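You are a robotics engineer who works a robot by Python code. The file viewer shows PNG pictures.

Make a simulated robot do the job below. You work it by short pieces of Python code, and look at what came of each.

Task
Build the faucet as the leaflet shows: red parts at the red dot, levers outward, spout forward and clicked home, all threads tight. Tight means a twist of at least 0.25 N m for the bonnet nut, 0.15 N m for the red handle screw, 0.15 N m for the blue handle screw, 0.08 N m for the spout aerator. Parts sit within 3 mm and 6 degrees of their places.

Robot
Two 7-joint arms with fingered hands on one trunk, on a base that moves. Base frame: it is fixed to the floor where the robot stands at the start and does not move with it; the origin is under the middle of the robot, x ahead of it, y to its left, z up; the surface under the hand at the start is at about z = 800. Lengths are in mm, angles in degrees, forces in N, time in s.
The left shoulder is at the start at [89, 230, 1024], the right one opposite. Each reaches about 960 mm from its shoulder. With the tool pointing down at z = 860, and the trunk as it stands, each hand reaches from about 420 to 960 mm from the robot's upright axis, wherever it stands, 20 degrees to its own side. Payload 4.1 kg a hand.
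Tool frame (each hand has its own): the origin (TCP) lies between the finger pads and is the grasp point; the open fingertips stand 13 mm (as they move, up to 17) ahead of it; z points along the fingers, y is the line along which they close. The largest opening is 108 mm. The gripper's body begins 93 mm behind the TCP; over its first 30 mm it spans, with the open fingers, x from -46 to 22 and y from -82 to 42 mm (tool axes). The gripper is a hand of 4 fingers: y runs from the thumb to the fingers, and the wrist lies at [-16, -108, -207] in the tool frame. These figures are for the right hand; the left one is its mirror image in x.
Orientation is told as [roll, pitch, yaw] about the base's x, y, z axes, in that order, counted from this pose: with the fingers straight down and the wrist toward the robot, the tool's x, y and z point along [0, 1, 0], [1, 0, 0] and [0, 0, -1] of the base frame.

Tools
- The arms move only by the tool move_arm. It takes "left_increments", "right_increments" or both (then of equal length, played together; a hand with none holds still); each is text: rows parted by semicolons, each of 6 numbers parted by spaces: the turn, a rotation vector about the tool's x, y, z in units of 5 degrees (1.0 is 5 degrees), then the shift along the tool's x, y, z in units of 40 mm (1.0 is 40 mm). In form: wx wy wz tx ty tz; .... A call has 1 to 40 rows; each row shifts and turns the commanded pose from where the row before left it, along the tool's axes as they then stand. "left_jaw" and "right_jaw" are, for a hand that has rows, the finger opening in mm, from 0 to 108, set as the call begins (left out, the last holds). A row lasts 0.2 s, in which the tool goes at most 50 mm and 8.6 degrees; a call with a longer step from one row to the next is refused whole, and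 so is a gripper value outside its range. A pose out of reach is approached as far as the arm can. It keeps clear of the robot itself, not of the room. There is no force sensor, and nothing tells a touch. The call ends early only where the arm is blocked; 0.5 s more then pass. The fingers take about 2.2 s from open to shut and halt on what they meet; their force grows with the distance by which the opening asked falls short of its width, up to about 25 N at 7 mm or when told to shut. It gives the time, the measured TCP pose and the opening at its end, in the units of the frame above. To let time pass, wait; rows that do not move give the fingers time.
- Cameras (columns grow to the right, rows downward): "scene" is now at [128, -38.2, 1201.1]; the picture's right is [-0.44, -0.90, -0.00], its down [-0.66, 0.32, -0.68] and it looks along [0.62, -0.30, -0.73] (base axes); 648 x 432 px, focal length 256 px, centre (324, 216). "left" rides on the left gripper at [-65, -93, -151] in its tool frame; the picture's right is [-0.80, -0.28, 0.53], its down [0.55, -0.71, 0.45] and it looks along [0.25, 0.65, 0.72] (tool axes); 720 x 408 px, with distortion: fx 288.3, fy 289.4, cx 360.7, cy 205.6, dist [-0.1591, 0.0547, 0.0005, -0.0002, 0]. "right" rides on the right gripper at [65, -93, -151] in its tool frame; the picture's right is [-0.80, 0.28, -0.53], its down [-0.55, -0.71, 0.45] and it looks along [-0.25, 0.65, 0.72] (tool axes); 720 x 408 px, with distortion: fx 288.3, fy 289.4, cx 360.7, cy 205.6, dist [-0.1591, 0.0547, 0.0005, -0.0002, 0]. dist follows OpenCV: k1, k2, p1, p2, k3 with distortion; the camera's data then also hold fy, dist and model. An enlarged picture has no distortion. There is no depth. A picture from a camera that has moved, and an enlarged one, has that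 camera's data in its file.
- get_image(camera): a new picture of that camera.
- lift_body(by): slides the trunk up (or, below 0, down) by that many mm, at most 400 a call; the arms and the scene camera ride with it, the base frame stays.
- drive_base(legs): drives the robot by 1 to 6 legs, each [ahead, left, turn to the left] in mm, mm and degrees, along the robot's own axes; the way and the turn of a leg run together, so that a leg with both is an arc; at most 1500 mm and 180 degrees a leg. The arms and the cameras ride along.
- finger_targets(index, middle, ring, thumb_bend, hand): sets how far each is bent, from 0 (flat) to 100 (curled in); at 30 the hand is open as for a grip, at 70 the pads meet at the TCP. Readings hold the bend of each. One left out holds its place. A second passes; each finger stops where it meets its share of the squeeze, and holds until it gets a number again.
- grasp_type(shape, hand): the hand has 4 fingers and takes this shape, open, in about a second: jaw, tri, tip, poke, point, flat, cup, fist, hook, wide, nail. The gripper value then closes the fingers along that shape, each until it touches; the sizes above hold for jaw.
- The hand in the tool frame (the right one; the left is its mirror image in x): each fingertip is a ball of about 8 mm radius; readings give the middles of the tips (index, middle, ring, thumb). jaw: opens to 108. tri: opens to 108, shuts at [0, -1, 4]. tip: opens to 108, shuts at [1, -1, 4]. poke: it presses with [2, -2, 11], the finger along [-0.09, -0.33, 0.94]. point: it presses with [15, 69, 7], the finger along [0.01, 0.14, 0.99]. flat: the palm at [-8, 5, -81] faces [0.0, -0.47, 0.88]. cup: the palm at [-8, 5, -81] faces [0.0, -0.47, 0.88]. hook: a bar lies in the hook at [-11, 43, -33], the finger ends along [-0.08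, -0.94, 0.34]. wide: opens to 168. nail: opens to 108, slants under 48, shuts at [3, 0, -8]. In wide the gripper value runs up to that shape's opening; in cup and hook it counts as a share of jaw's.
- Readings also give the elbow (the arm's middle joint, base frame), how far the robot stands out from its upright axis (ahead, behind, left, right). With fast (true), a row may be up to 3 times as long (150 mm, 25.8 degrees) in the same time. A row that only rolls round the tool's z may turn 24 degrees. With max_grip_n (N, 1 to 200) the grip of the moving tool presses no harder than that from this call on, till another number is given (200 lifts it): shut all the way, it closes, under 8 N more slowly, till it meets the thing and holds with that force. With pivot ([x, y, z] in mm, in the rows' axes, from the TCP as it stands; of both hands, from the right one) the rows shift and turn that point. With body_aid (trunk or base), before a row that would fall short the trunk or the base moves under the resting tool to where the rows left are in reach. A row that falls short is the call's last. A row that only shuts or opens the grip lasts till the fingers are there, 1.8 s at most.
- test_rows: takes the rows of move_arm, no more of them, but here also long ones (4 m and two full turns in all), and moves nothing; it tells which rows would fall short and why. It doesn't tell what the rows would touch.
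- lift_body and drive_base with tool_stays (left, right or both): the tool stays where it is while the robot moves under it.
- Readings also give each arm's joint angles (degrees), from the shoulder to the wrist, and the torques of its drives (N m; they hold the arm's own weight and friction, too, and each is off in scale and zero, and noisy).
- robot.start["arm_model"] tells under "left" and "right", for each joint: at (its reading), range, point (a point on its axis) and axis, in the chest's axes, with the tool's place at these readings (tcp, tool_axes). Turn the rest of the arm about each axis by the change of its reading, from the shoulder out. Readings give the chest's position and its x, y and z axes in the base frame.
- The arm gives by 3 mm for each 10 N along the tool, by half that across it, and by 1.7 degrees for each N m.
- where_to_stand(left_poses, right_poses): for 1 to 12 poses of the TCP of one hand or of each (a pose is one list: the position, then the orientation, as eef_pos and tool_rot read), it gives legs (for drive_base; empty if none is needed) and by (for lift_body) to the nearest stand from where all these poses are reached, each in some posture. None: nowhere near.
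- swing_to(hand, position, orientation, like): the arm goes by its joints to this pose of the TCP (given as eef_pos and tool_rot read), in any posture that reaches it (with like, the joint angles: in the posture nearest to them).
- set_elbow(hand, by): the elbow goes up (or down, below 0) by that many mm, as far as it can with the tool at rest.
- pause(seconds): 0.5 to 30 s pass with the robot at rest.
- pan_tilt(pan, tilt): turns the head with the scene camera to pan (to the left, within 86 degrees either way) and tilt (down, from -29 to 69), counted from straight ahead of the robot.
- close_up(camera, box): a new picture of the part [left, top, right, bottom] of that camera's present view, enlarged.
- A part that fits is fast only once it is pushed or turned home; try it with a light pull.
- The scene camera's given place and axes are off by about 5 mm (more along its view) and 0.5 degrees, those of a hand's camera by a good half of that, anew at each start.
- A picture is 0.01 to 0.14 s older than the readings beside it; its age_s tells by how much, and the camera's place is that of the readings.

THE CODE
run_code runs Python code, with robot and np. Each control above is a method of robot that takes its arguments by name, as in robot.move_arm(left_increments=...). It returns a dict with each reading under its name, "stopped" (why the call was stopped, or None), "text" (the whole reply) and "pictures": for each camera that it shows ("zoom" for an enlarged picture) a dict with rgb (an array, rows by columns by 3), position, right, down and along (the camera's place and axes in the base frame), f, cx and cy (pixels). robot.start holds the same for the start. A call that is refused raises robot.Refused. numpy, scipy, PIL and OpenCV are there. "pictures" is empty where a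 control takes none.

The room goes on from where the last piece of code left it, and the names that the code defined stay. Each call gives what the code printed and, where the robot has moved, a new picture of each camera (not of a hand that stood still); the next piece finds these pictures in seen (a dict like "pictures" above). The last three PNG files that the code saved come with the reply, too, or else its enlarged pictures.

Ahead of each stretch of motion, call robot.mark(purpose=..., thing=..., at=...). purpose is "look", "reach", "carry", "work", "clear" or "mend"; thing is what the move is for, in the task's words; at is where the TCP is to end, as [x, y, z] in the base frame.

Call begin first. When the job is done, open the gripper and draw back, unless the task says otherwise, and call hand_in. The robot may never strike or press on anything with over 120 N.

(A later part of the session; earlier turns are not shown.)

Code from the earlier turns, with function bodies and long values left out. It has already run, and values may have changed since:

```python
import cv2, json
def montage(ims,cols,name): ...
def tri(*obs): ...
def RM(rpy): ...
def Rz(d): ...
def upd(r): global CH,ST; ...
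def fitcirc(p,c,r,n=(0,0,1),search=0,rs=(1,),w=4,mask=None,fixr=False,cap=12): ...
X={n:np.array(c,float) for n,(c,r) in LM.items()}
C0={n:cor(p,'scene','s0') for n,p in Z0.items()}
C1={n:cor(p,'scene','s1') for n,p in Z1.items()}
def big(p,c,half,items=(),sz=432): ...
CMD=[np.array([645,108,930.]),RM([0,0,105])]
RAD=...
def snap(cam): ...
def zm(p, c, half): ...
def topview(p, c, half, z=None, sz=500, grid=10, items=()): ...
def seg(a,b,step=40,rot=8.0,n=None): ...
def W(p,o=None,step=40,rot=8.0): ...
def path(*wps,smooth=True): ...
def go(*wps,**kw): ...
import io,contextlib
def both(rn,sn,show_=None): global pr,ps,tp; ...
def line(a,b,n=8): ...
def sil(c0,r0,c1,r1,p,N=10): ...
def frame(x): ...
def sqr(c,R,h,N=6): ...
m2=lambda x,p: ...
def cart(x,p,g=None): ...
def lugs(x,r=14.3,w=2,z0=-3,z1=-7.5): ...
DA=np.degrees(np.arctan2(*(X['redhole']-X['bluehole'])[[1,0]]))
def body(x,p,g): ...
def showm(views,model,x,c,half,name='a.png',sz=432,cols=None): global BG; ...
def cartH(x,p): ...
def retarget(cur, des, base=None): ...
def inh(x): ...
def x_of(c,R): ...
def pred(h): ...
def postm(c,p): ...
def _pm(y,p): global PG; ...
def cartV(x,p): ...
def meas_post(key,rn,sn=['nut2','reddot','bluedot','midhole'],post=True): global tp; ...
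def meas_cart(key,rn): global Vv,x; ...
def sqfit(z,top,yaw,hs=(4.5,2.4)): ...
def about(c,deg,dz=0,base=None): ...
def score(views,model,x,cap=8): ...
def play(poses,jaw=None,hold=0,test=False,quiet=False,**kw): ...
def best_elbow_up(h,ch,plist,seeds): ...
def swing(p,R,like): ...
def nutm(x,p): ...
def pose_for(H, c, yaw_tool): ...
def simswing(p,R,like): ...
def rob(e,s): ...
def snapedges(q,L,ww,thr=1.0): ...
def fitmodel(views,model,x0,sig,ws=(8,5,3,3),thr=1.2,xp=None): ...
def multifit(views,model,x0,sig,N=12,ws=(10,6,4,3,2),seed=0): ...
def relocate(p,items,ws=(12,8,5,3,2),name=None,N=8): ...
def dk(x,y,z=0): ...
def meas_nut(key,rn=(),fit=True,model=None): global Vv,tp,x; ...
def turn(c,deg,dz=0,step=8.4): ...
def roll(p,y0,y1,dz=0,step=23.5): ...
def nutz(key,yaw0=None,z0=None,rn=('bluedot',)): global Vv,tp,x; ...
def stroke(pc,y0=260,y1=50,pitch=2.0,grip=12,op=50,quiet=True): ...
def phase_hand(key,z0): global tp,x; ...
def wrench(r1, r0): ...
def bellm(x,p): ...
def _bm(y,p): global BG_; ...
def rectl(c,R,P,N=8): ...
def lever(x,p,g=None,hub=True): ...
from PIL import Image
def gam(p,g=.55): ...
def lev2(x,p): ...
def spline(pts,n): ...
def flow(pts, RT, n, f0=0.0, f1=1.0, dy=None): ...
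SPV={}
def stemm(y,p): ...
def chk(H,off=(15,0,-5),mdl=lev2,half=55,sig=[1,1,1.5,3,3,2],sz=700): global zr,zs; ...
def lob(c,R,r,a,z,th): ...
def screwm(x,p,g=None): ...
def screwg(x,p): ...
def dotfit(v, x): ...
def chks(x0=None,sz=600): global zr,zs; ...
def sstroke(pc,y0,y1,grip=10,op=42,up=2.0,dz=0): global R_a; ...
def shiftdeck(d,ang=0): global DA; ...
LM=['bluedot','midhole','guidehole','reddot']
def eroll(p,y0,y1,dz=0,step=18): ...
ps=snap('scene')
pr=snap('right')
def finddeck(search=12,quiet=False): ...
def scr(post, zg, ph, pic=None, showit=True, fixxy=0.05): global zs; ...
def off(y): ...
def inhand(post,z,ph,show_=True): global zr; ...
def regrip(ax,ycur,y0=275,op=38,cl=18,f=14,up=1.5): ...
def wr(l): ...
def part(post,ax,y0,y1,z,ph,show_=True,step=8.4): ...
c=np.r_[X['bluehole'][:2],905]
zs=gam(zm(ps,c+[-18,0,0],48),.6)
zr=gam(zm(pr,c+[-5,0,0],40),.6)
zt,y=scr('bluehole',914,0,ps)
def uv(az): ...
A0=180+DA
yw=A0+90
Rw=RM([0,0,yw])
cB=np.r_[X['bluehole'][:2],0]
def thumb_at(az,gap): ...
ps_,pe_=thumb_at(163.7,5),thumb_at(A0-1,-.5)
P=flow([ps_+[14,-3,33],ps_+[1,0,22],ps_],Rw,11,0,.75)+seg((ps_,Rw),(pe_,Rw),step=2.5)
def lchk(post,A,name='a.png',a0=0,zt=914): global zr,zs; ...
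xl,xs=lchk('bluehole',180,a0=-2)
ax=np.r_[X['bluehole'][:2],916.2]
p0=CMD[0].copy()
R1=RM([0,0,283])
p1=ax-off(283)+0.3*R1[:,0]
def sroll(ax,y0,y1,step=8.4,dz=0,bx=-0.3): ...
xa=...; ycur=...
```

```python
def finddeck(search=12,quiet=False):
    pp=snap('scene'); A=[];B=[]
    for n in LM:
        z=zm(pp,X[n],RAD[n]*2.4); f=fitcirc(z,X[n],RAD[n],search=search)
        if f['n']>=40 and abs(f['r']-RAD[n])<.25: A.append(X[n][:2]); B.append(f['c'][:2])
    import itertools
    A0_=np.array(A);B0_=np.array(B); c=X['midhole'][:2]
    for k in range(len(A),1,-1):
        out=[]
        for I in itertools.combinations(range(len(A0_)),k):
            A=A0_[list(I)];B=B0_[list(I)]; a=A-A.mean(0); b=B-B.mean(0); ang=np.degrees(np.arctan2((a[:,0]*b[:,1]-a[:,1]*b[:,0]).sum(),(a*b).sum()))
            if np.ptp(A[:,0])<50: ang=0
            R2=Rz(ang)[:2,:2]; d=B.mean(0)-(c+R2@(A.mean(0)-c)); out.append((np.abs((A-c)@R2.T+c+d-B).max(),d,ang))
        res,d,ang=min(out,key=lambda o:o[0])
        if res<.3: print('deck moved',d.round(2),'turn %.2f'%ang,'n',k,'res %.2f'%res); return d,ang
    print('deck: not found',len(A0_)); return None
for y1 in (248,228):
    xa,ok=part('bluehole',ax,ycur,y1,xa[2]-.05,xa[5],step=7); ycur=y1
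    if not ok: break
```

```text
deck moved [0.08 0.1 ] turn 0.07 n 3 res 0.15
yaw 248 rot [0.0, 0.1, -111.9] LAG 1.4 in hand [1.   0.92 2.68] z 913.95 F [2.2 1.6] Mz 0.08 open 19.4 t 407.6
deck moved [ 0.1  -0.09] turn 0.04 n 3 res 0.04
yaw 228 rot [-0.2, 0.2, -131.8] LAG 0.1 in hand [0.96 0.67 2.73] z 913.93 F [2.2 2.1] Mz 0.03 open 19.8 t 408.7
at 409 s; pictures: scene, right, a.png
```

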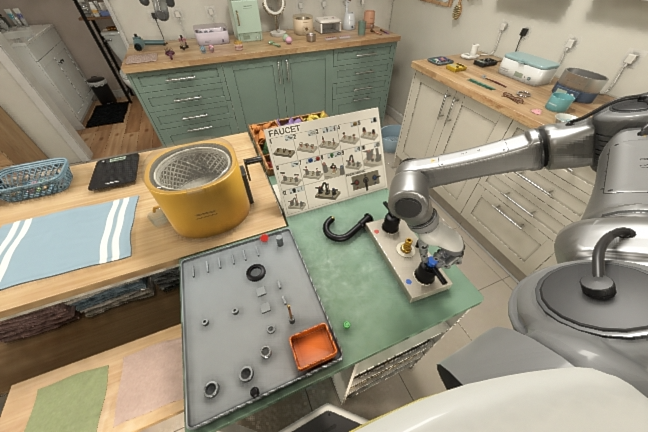

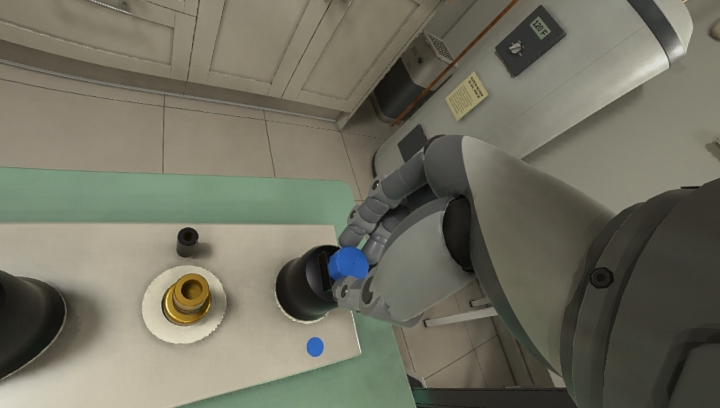

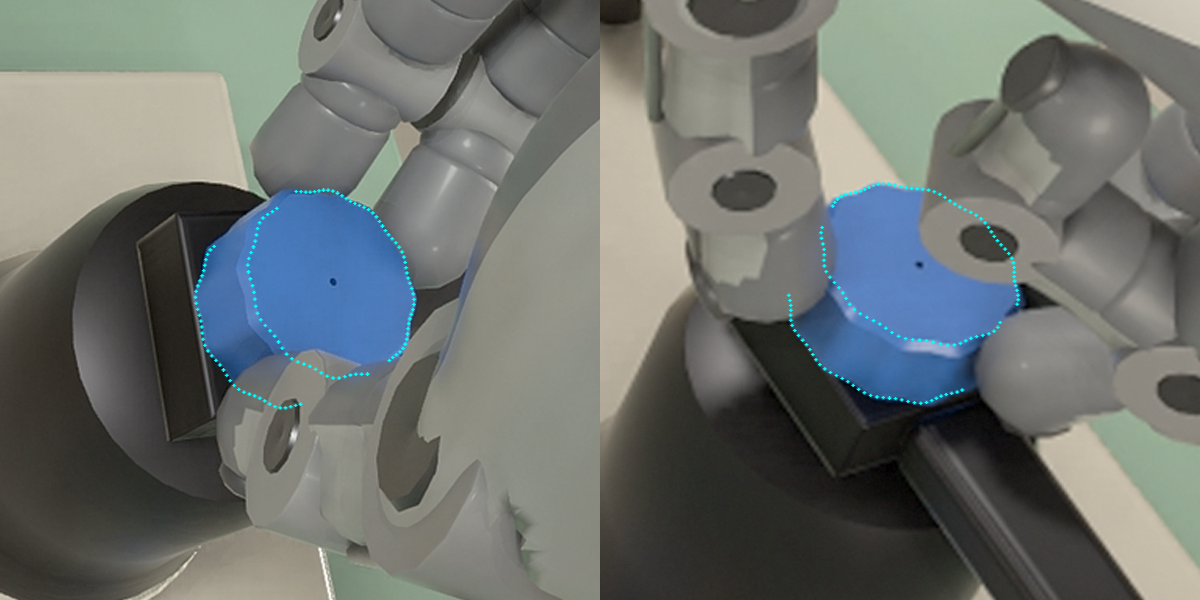

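```python
for y1 in (206,184,162,140,118):
    xa,ok=part('bluehole',ax,ycur,y1,xa[2]-.06,xa[5],step=7.4); ycur=y1
    if not ok: break
```

```text
deck moved [ 0.08 -0.06] turn 0.04 n 3 res 0.02
yaw 206 rot [0.0, 0.1, -153.8] LAG 5.5 in hand [1.28 0.73 2.43] z 913.91 F [2.8 1. ] Mz 0.09 open 20.4 t 409.8
deck moved [0.02 0.03] turn 0.01 n 4 res 0.12
yaw 184 rot [-0.1, 0.0, -175.9] LAG 20.6 in hand [0.31 0.87 2.54] z 913.75 F [-0.6  3.9] Mz 0.12 open 21.2 t 410.9
at 411 s; pictures: scene, right, a.png
```

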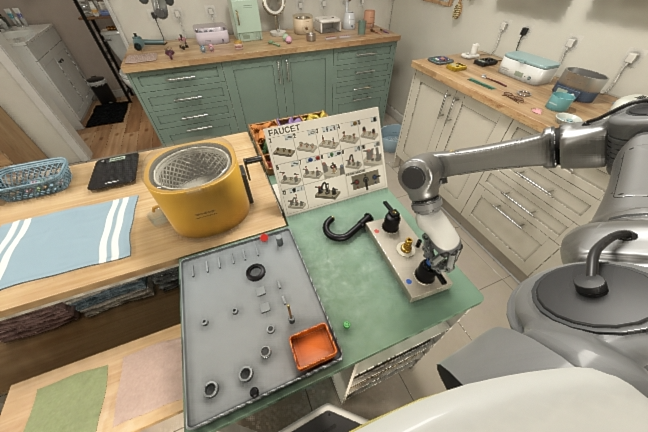

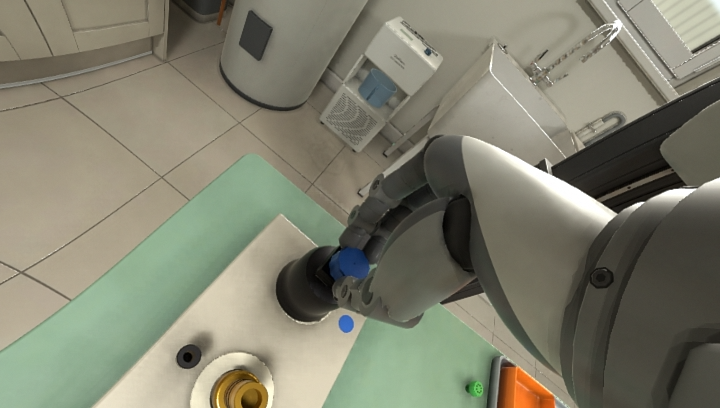

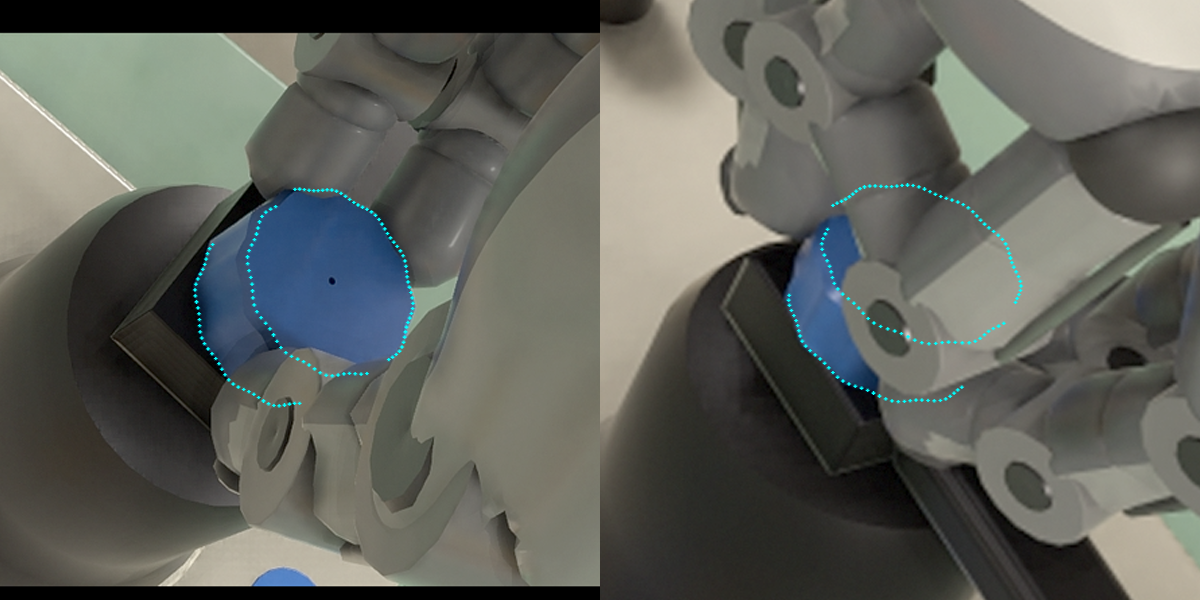

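```python
ax[2]=914.9
R1=RM([0,0,283]); p1=ax-off(283)+0.5*R1[:,0]; pu=p1+[0,0,3]
play([tuple(CMD),(pu,CMD[1])]+roll(pu,184,283)+[(p1,R1)],jaw=36,quiet=True)
play([],jaw=13.5,hold=4,max_grip_n=25)
with contextlib.redirect_stdout(io.StringIO()): xa=inhand('bluehole',913.8,xa[5],False)
print(inh(xa)[0],xa[5]%30,wr(ST)[1]); ycur=283
xa,ok=part('bluehole',ax,ycur,275,913.8,xa[5],step=4); ycur=275; print(xa[5]%30,wr(ST)[0],ST['right_fingertips'])
```

```text
t 415.7 pos [340.8, -442.2, 916.0] rot [-0.3, 0.0, -77.1] open 17.7 stop None
  q [56.3, 90.7, -86.1, 137.7, -132.4, 93.0, -33.8] elbow [204.6, -603.9, 1311.0] chest [3.5, -1.6, 1264.7]
  tips [[11.2, 16.7, 3.8], [-9.8, 13.9, 3.3], [-27.7, -5.9, -70.2], [0.0, -18.0, 2.7]] bend [63.0, 66.0, 100.0, 62.0] tq [9.03, 9.53, 6.28, -0.93, 0.16, 0.72, -0.04]
  cmd [ 341.98 -442.11  914.9 ] [  0.   0. -77.] dev [-1.18 -0.09  1.1 ]
[1.06 0.62 1.25] 22.845232896097713 [ 0.66  0.56  0.   -0.1 ]
deck moved [ 0.08 -0.01] turn 0.10 n 3 res 0.05
yaw 275 rot [-0.2, -0.3, -84.8] LAG 5.8 in hand [1.12 0.4  1.53] z 913.80 F [0.2 0.2] Mz 0.08 open 18.2 t 416.6
20.68636263985266 [-0.04  0.03  0.08] [[11.2, 16.7, 3.8], [-9.8, 13.9, 3.3], [-28.3, -3.9, -70.3], [0.0, -18.0, 2.7]]
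at 417 s; pictures: scene, right, a.png
```

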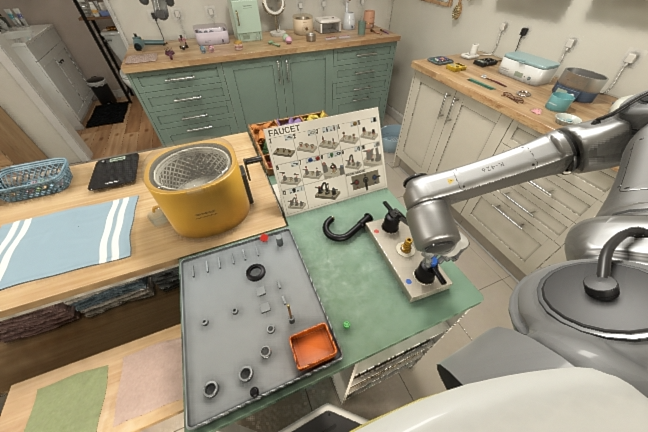

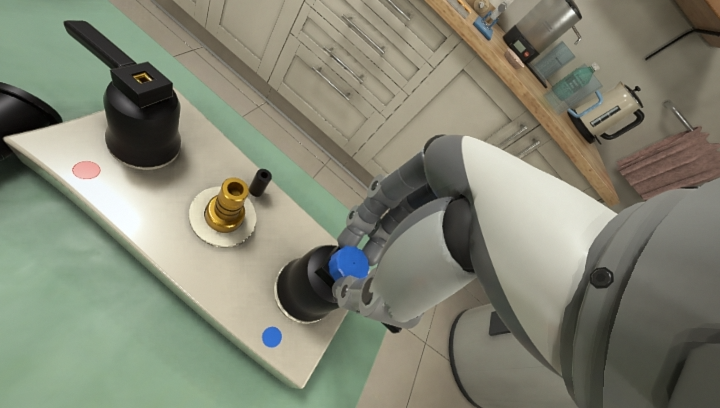

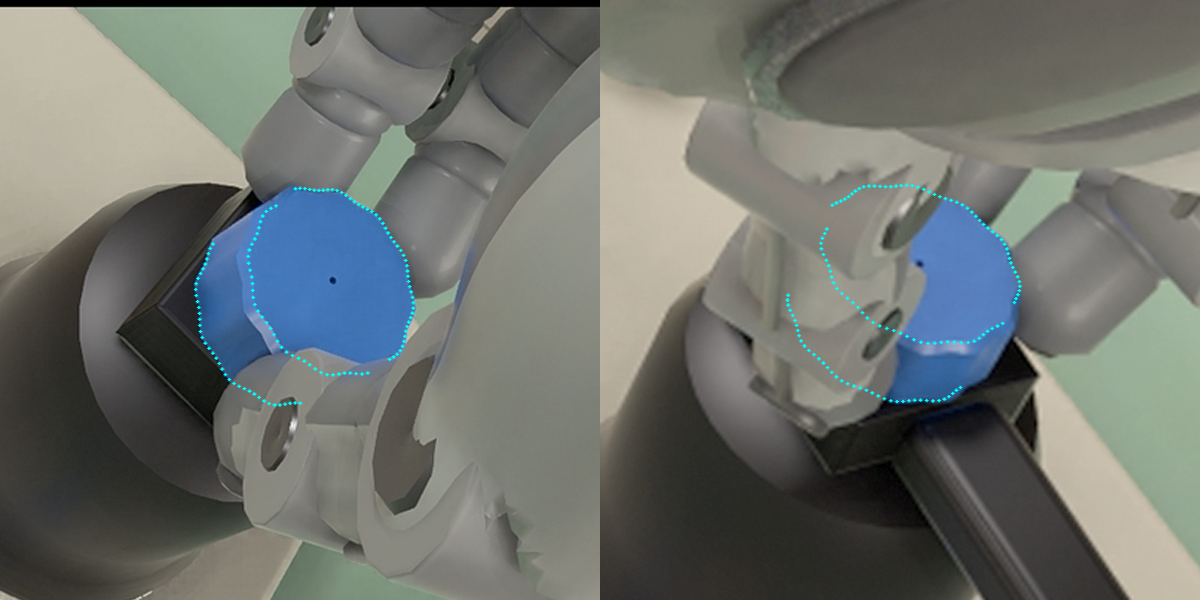

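```python
def wr_avg(n=1):
    return wr(ST)
for y1 in (265,255):
    xa,ok=part('bluehole',ax,ycur,y1,913.8,xa[5],step=5); ycur=y1; print('phase',xa[5]%30,wr(ST)[0],ST['right_fingertips'])
    if abs(inh(xa)[0][0])>2.3 or wr(ST)[1][3]>.3: break
```

```text
deck moved [0.04 0.12] turn 0.11 n 2 res 0.04
yaw 265 rot [-0.3, 0.0, -94.5] LAG 4.9 in hand [0.8  0.27 1.5 ] z 913.75 F [ 0.8 -0.7] Mz 0.17 open 17.9 t 417.5
phase 15.622305959980082 [-0.03 -0.17  0.16] [[10.3, 14.5, 3.3], [-9.8, 13.9, 3.3], [-28.3, -3.9, -70.3], [0.0, -18.0, 2.7]]
deck moved [-0.07  0.04] turn 0.01 n 3 res 0.09
yaw 255 rot [-0.2, 0.0, -104.5] LAG 4.1 in hand [0.68 0.33 1.5 ] z 913.70 F [ 1.4 -0.9] Mz 0.31 open 18.1 t 418.4
phase 9.760464609527503 [-0.12 -0.21  0.29] [[10.3, 14.5, 3.3], [-9.3, 14.3, 2.2], [-28.3, -3.9, -70.3], [0.0, -18.0, 2.7]]
at 418 s; pictures: scene, right, a.png
```

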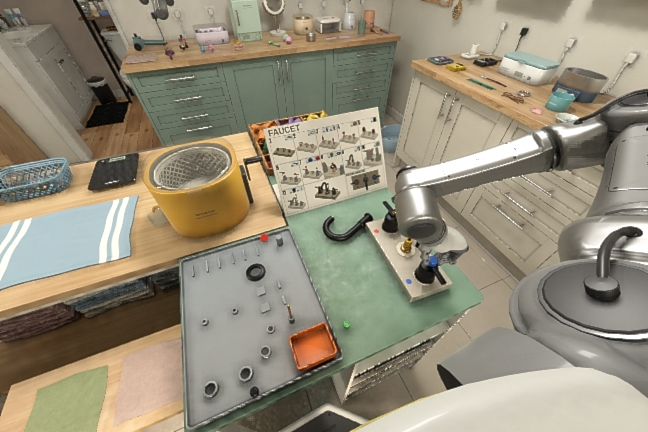

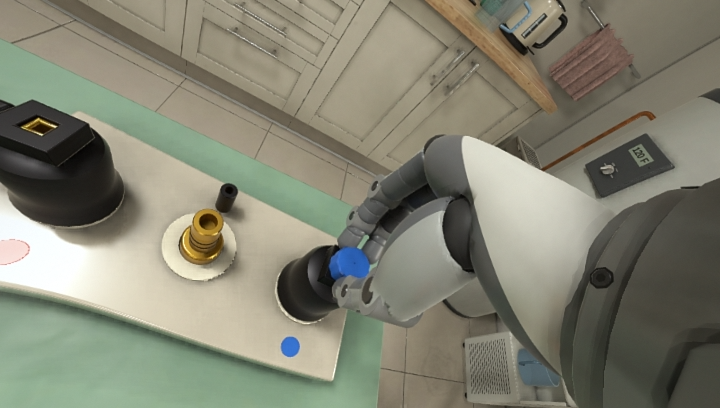

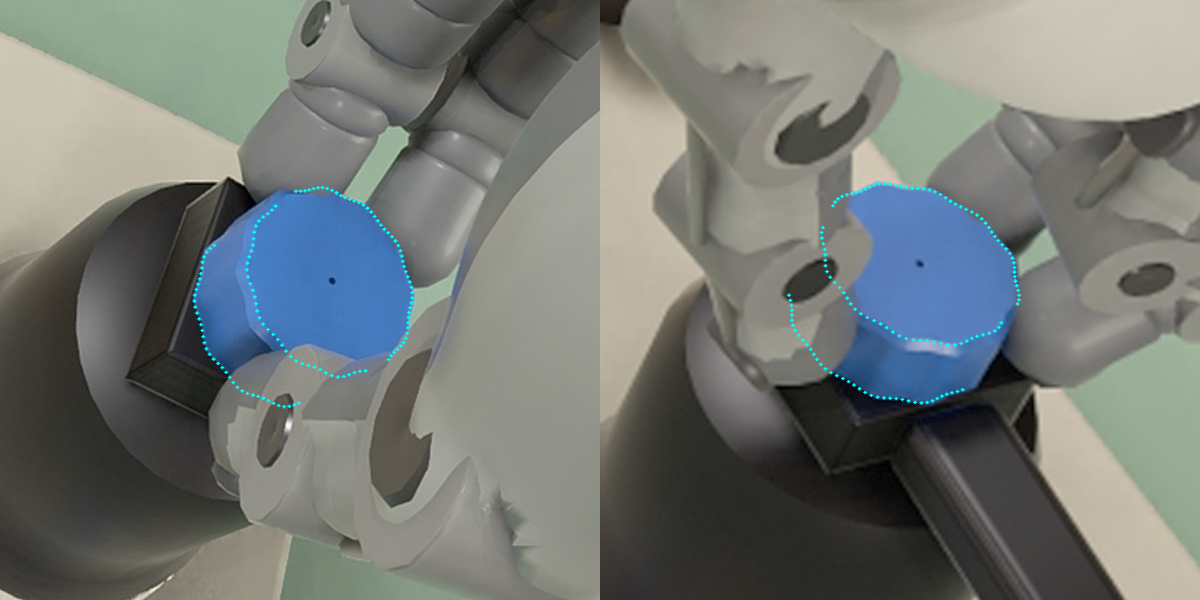

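```python
xa,ok=part('bluehole',ax,ycur,248,913.7,xa[5],step=3.5); ycur=248; print('phase',xa[5]%30,wr(ST)[0],ST['right_fingertips'])
xl,xs=lchk('bluehole',180,a0=-2,zt=913.7)
```

```text
deck moved [0.07 0.07] turn 0.10 n 3 res 0.06
yaw 248 rot [-0.4, 0.0, -111.6] LAG 2.0 in hand [0.53 0.61 1.75] z 913.58 F [1.4 0.8] Mz 0.24 open 18.0 t 419.3
phase 4.772734546347664 [-0.26  0.12  0.26] [[10.3, 14.5, 3.3], [-9.3, 14.3, 2.2], [-28.3, -3.9, -70.3], [0.0, -18.0, 2.7]]
deck moved [0.07 0.07] turn 0.10 n 3 res 0.06
   r275 corr [ 0.39 -0.08  1.02  0.03 -0.    0.  ] used ['bluedot', 'midhole', 'guidehole'] bad []
   s276 corr [ 0.    0.02 -0.01  0.01  0.01  0.02] used ['bluedot', 'midhole', 'reddot'] bad []
tcp by cam [ 342.22 -441.29  915.33] [  -0.34    0.05 -111.53] vs cmd [0.48 0.66 0.43]
  score 3.57 [ 342.19 -442.17  902.      1.15   -0.28  167.62]
  score 3.53 [ 342.17 -442.31  901.96    0.96   -1.03  167.55]
lever vs deck -5.8
  score 5.82 [ 342.34 -442.1   913.43   -0.24   -0.56   34.11]
  score 5.81 [ 342.34 -442.1   913.42   -0.25   -0.49    4.6 ]
screw phase vs deck 10.6
at 419 s; pictures: scene, right, a.png
```

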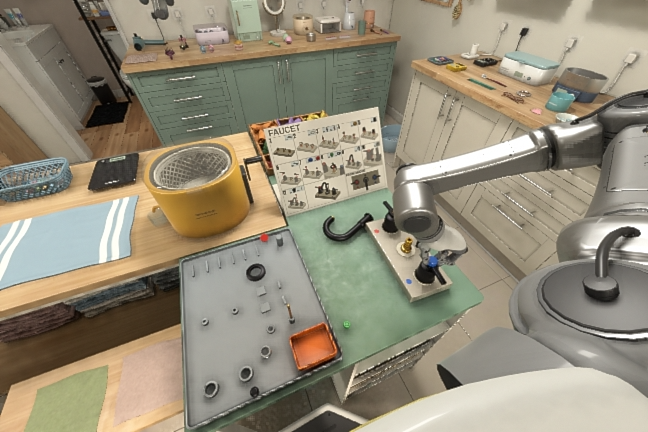

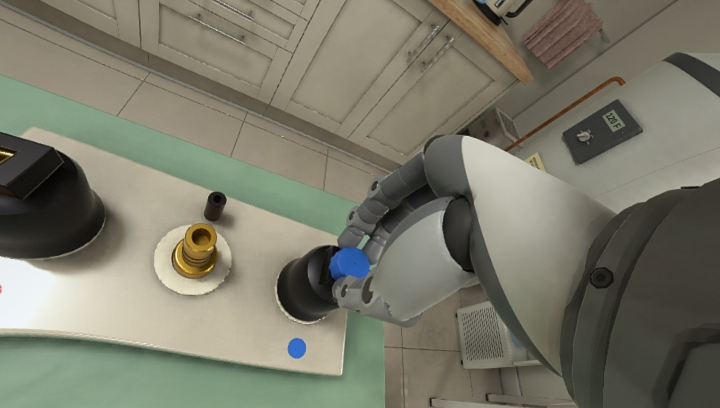

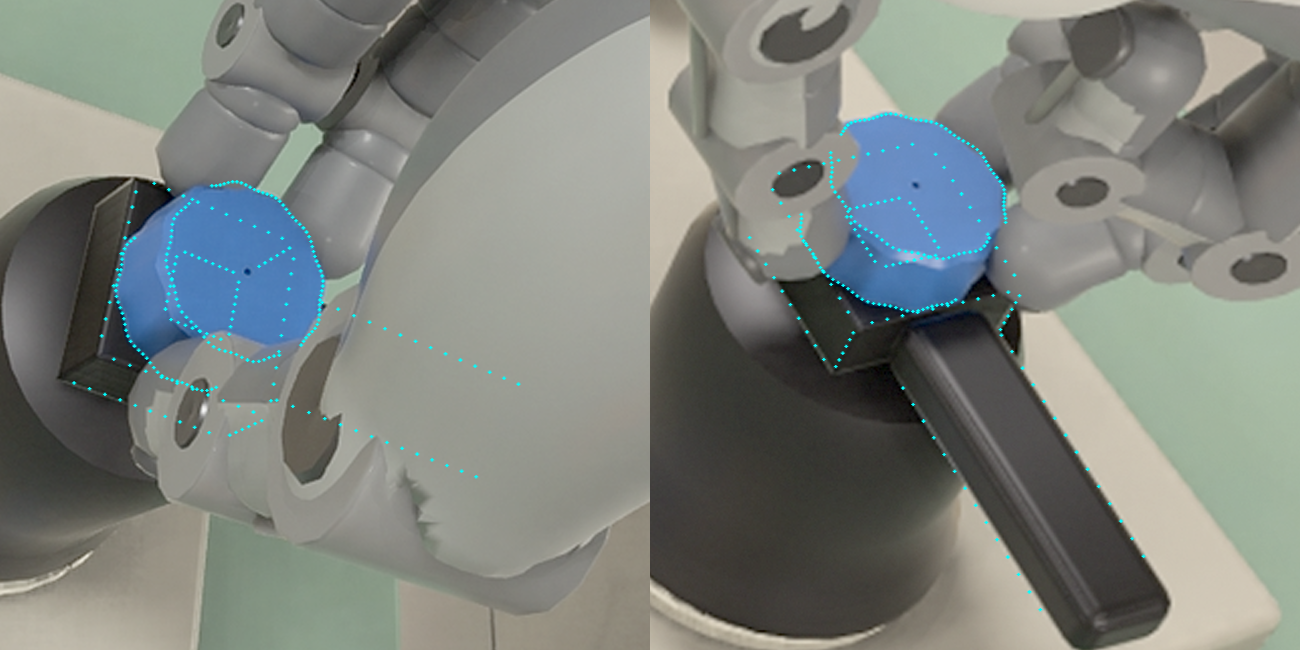

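```python
A0=180+DA; yw=A0+90; Rw=RM([0,0,yw]); cB=np.r_[X['bluehole'][:2],0]
ps_,pe_=thumb_at(167.6,4),thumb_at(A0+.6,-.5); p0=CMD[0].copy()
robot.mark(purpose='work',thing='lever',at=pe_.round(1).tolist())
P=[tuple(CMD)]+flow([p0+[0,0,8],p0+[-8,0,16],ps_+[14,0,29],ps_+[1,0,16],ps_],Rw,10,.1,.8)+seg((ps_,Rw),(pe_,Rw),step=2.5)
play(P,jaw=40,max_grip_n=16); print(wr(ST)[1])
xl,xs=lchk('bluehole',180,a0=-2,zt=913.7)
```

```text
max step 10.6 max rot 2.21
t 424.0 pos [293.2, -451.7, 901.4] rot [-0.1, 0.3, -96.7] open 40.8 stop None
  q [51.8, 90.0, -86.8, 136.4, -126.2, 95.4, -16.3] elbow [200.6, -604.3, 1298.9] chest [4.0, -2.6, 1267.2]
  tips [[8.8, 26.4, 4.5], [-9.0, 28.1, 3.9], [-26.8, -7.9, -60.6], [-3.1, -31.0, 3.1]] bend [56.0, 55.0, 95.0, 54.0] tq [6.89, 10.78, 4.7, -0.05, 0.73, 1.37, -0.02]
  cmd [ 293.85 -451.49  900.3 ] [  0.     0.   -96.54] dev [-0.65 -0.21  1.1 ]
[-1.18  2.26 -0.03 -0.01]
deck moved [-0.03  0.03] turn 0.04 n 3 res 0.09
   r278 corr [-0.58 -0.42 -0.8   0.01  0.02  0.01] used ['bluedot', 'midhole', 'guidehole'] bad []
   s279 corr [0.01 0.02 0.02 0.01 0.   0.01] used ['bluedot', 'midhole', 'reddot'] bad []
tcp by cam [ 294.1  -450.32  900.78] [ -0.18   0.26 -96.57] vs cmd [0.25 1.17 0.48]
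  score 3.83 [ 342.07 -441.98  902.3     0.22    1.18  169.96]
  score 3.81 [ 342.02 -442.02  902.22   -0.04    1.25  170.03]
lever vs deck -3.5
  score 4.60 [ 342.24 -441.53  914.03    0.02   -0.55    6.4 ]
  score 4.59 [ 342.21 -441.53  914.02   -0.03   -0.52    6.6 ]
screw phase vs deck 12.9
at 424 s; pictures: scene, right, a.png
```

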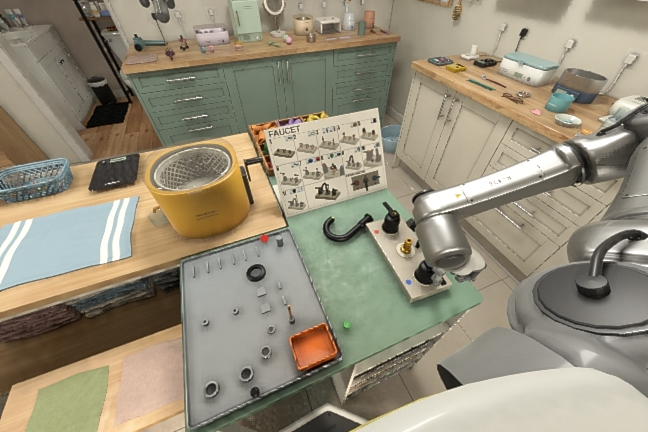

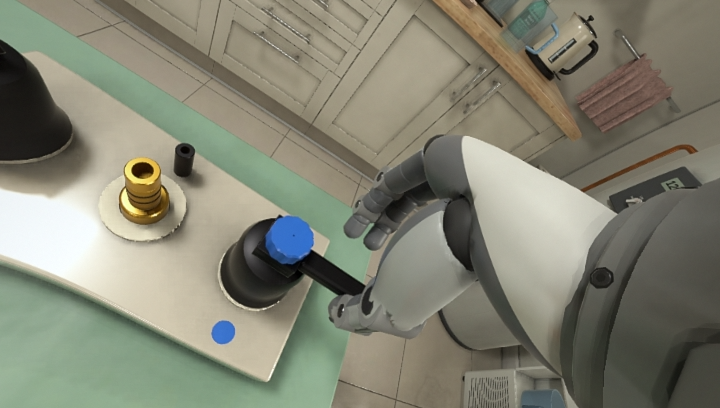

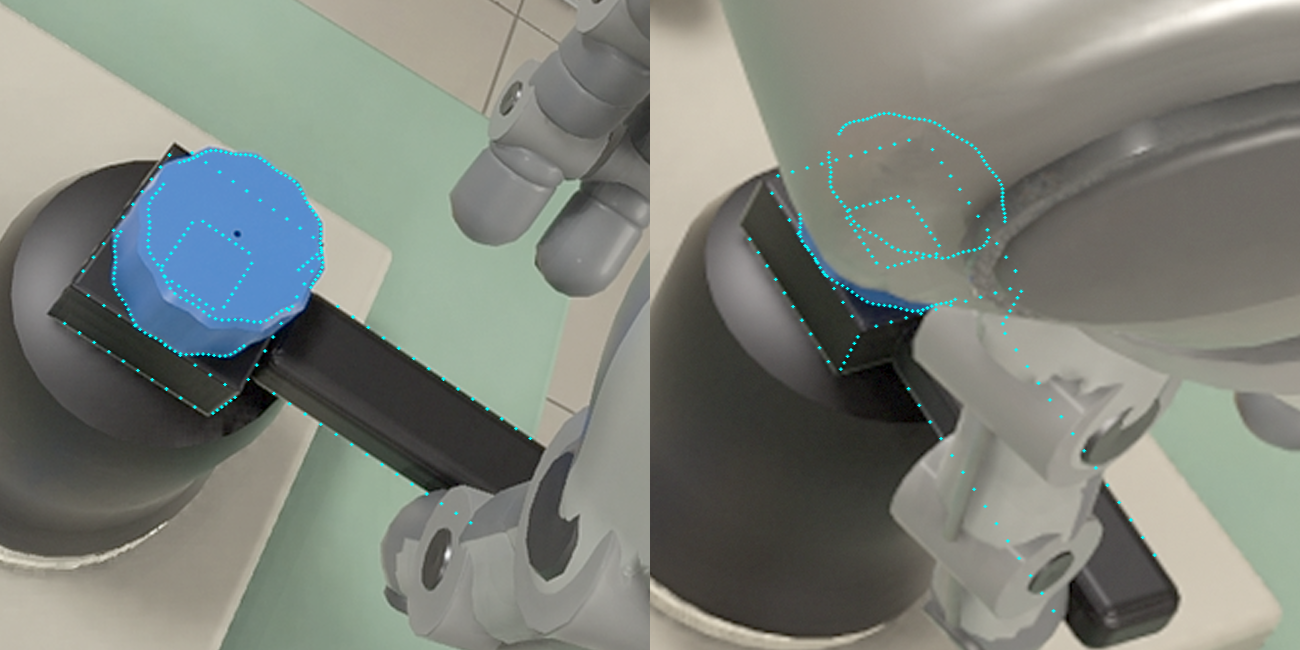

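```python
p0=CMD[0].copy()
go(W(p0+2.2*uv(A0+90),step=1.2)); print(wr(ST)[1])
xl,xs=lchk('bluehole',180,a0=-2,zt=913.7,name='b.png')
robot.mark(purpose='clear',thing='lever',at=(p0+[10,8,45]).round(1).tolist())
go(W(p0+[0,5,3],step=7),W(p0+[3,8,28],258,step=20),W(p0+[20,30,50],240,step=25))
xl,xs=lchk('bluehole',180,a0=-2,zt=913.7)
```

```text
t 424.9 pos [292.7, -452.7, 899.7] rot [-0.2, 0.4, -96.7] open 40.7 stop None
  q [51.7, 90.3, -86.8, 136.3, -126.4, 95.0, -16.6] elbow [199.8, -602.9, 1295.9] chest [4.1, -2.2, 1267.2]
  tips [[8.8, 26.4, 4.5], [-9.0, 28.1, 3.9], [-26.8, -7.9, -60.6], [-3.1, -31.0, 3.1]] bend [56.0, 55.0, 95.0, 54.0] tq [6.91, 11.88, 4.33, -0.71, 0.59, 1.69, -0.08]
  cmd [ 293.6  -453.68  900.3 ] [  0.     0.   -96.54] dev [-0.9   0.98 -0.6 ]
[-1.42  3.85 -0.05 -0.1 ]
deck moved [0.04 0.02] turn 0.10 n 3 res 0.08
   r281 corr [ 0.62 -0.82 -0.73 -0.01 -0.    0.06] used ['bluedot', 'midhole', 'guidehole'] bad []
   s282 corr [ 0.01  0.02 -0.04  0.01  0.01  0.02] used ['bluedot', 'midhole', 'reddot'] bad []
tcp by cam [ 293.66 -451.58  900.6 ] [ -0.18   0.29 -96.55] vs cmd [0.06 2.1  0.3 ]
  score 3.86 [ 342.03 -442.    902.27   -0.17    1.07  170.98]
  score 3.86 [ 342.03 -442.01  902.26   -0.2     1.12  170.99]
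lever vs deck -2.5
  score 4.63 [ 342.4  -441.41  914.2     0.14   -0.3     6.15]
  score 4.63 [ 342.42 -441.41  914.22    0.16   -0.32    5.92]
screw phase vs deck 12.7
t 426.8 pos [312.3, -421.8, 949.8] rot [-0.2, 0.0, -120.0] open 38.5 stop None
  q [56.5, 86.8, -79.8, 130.8, -104.3, 103.4, -0.6] elbow [225.8, -596.8, 1296.1] chest [4.3, -2.9, 1267.2]
  tips [[8.8, 26.4, 4.5], [-9.0, 28.1, 3.9], [-26.8, -7.9, -60.6], [-2.1, -28.1, 2.6]] bend [56.0, 55.0, 95.0, 57.0] tq [9.22, 8.84, 6.18, -0.61, 0.89, 0.93, 0.01]
  cmd [ 313.85 -421.49  950.3 ] [   0.    0. -120.] dev [-1.55 -0.31 -0.5 ]
deck moved [0.03 0.  ] turn 0.06 n 4 res 0.11
   r284 corr [ 0.71  0.59 -0.59  0.02 -0.03 -0.02] used ['bluedot', 'midhole', 'guidehole'] bad []
   s285 corr [ 0.03 -0.03 -0.07  0.    0.    0.01] used ['bluedot', 'midhole', 'guidehole', 'reddot'] bad []
tcp by cam [ 313.81 -421.39  949.91] [  -0.18    0.06 -119.99] vs cmd [-0.04  0.1  -0.39]
  score 4.18 [ 342.21 -442.14  901.96    0.88    1.25  170.12]
  score 4.17 [ 342.23 -442.18  901.97    0.38    1.35  170.04]
lever vs deck -3.3
  score 5.41 [ 342.18 -441.64  914.01   -0.05    0.14   36.4 ]
  score 5.40 [ 342.17 -441.61  914.01   -0.17    0.27   36.42]
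screw phase vs deck 12.9
at 427 s; pictures: scene, right, b.png, a.png
```

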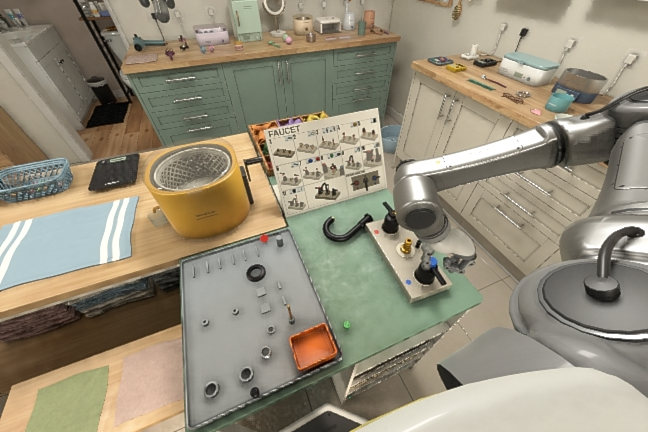

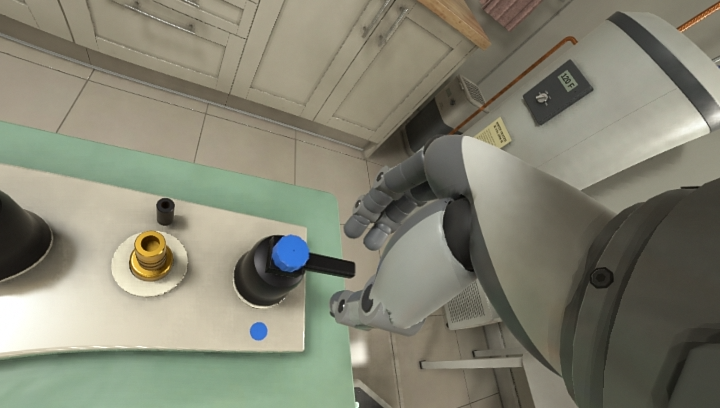

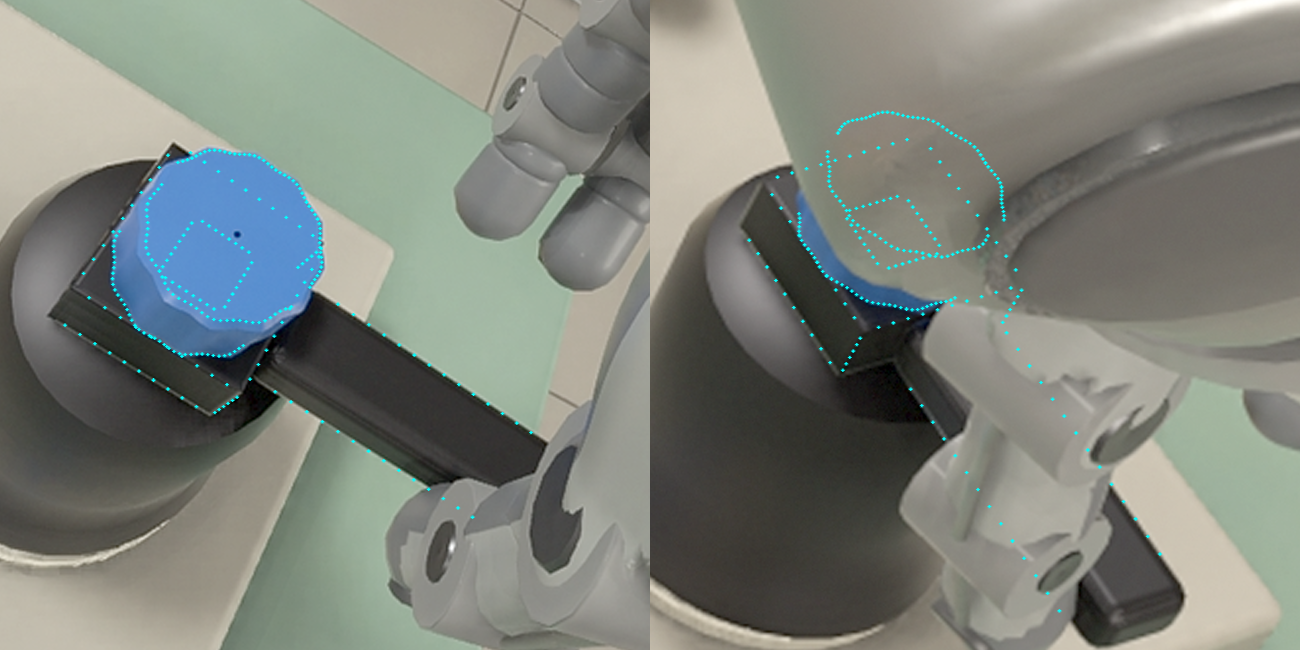

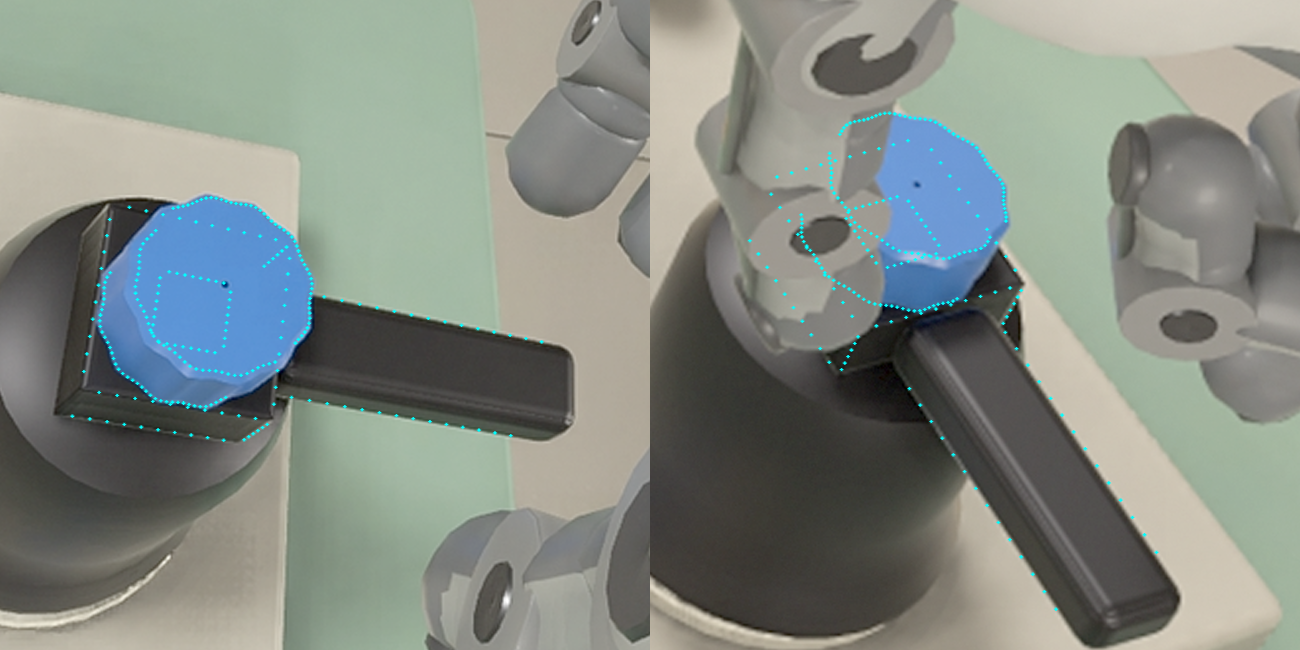

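```python
zz=zm(ps,[677,-82,815],32); RS=[zz,C0['redscr'],C1['redscr']]
x0=np.array([673,-82,822,-30,0,0.])
obs=[]
for v in RS:
    b=big(v,[677,-82,815],30,[],500); obs.append(b)
cd,e=tri((obs[0],242,211),(obs[1],242,205),(obs[2],243,209)); print(cd,e)
cd,e=tri(*[dotfit(v,cd) for v in RS]); print(cd,e)
xr=multifit(RS,screwm,np.r_[cd,-32,2,0],[.3,.3,.3,4,4,9],N=14)
c_,R_=frame(xr); n_=R_[:,2]; print('normal',n_,'tilt',np.degrees(np.arccos(n_[2])),'az',np.degrees(np.arctan2(n_[1],n_[0])),'tip',c_-20*n_,'low edge',(c_-12*n_)[2]-12.3*np.hypot(*n_[:2]))
zw=zm(ps,[665,-95,815],75)
montage([big(v,cd,22,[np.concatenate(screwm(xr,v))],450)['img'] for v in RS]+[topview(zw,[665,-95,811],70,sz=450,grid=20),topview(zw,[665,-95,843],70,sz=450,grid=20),big(zw,[665,-95,815],70,[],450)['img']],3,'a.png')
```

```text
[678.88 -82.6  820.14] [0.12082730824353322, 0.06494882208873498, 0.06020181001462214]
[679.21 -82.7  819.83] [0.02752994841794268, 0.008747782242531204, 0.03036976860742981]
  score 7.48 [679.63 -82.68 819.71 -39.06   3.21 -14.76]
  score 7.48 [679.42 -82.73 819.83 -36.28   3.14  14.45]
normal [-0.63  0.05  0.78] tilt 39.193611572566866 az 175.3066256436113 tip [692.23 -83.71 804.21] low edge 802.6382749267967
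at 427 s; pictures: a.png
```

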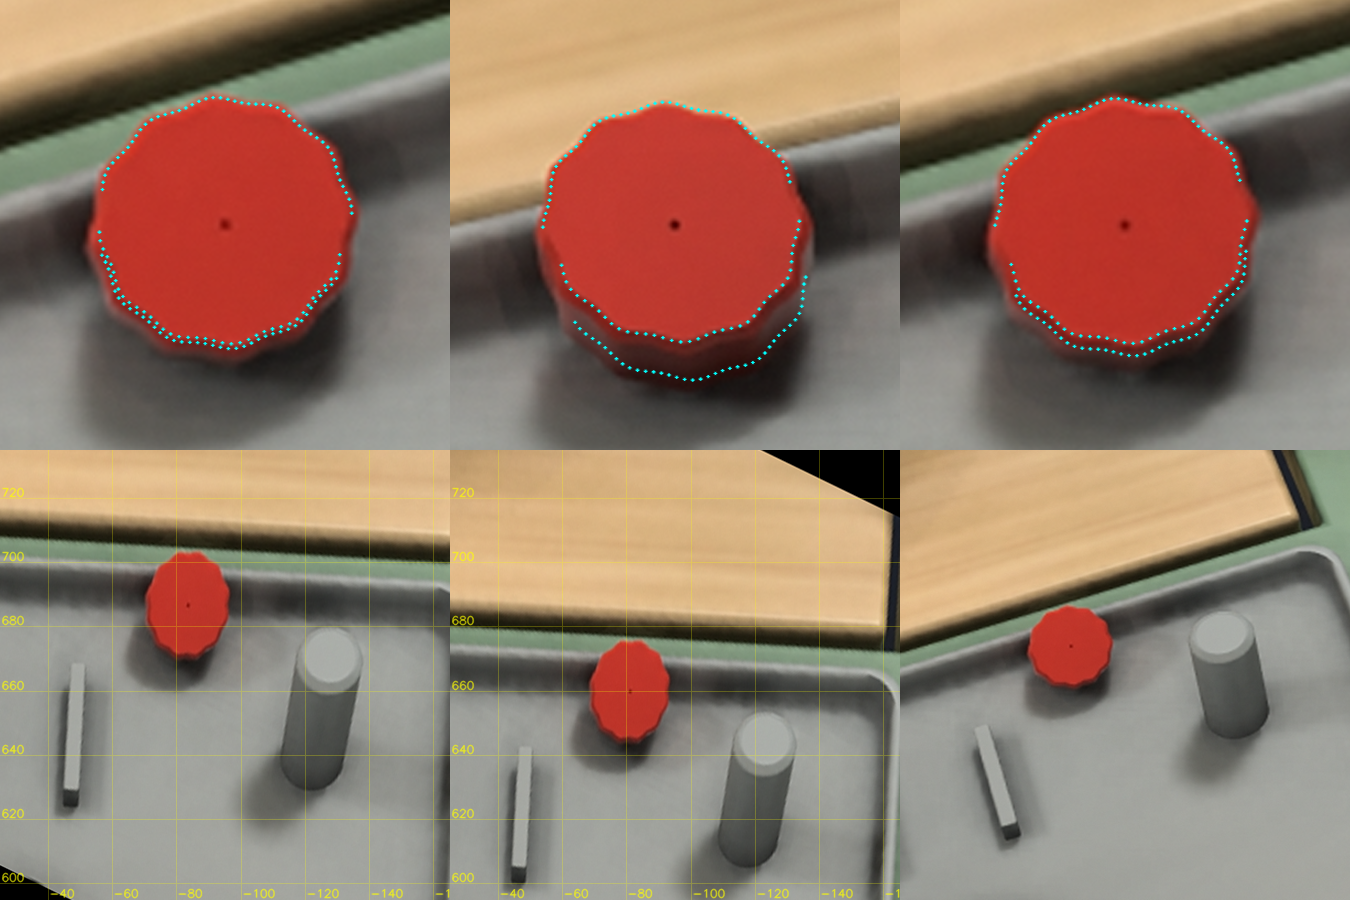

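```python
zsp=zm(ps,[630,-370,812],110); SPV['s2']=zsp
montage([topview(gam(SPV['s1'],.7),[630,-370,812],120,sz=600,grid=20),topview(gam(zsp,.7),[630,-370,812],120,sz=600,grid=20),cv2.resize(gam(SPV['r1'],.6)['rgb'],None,fx=.83,fy=.83),cv2.resize(gam(SPV['s1b'],.6)['rgb'],None,fx=.92,fy=.92)],2,'a.png')
Image.fromarray(gam(SPV['s1t'],.7)['rgb']).save('b.png')
```

```text
at 427 s; pictures: a.png, b.png
```

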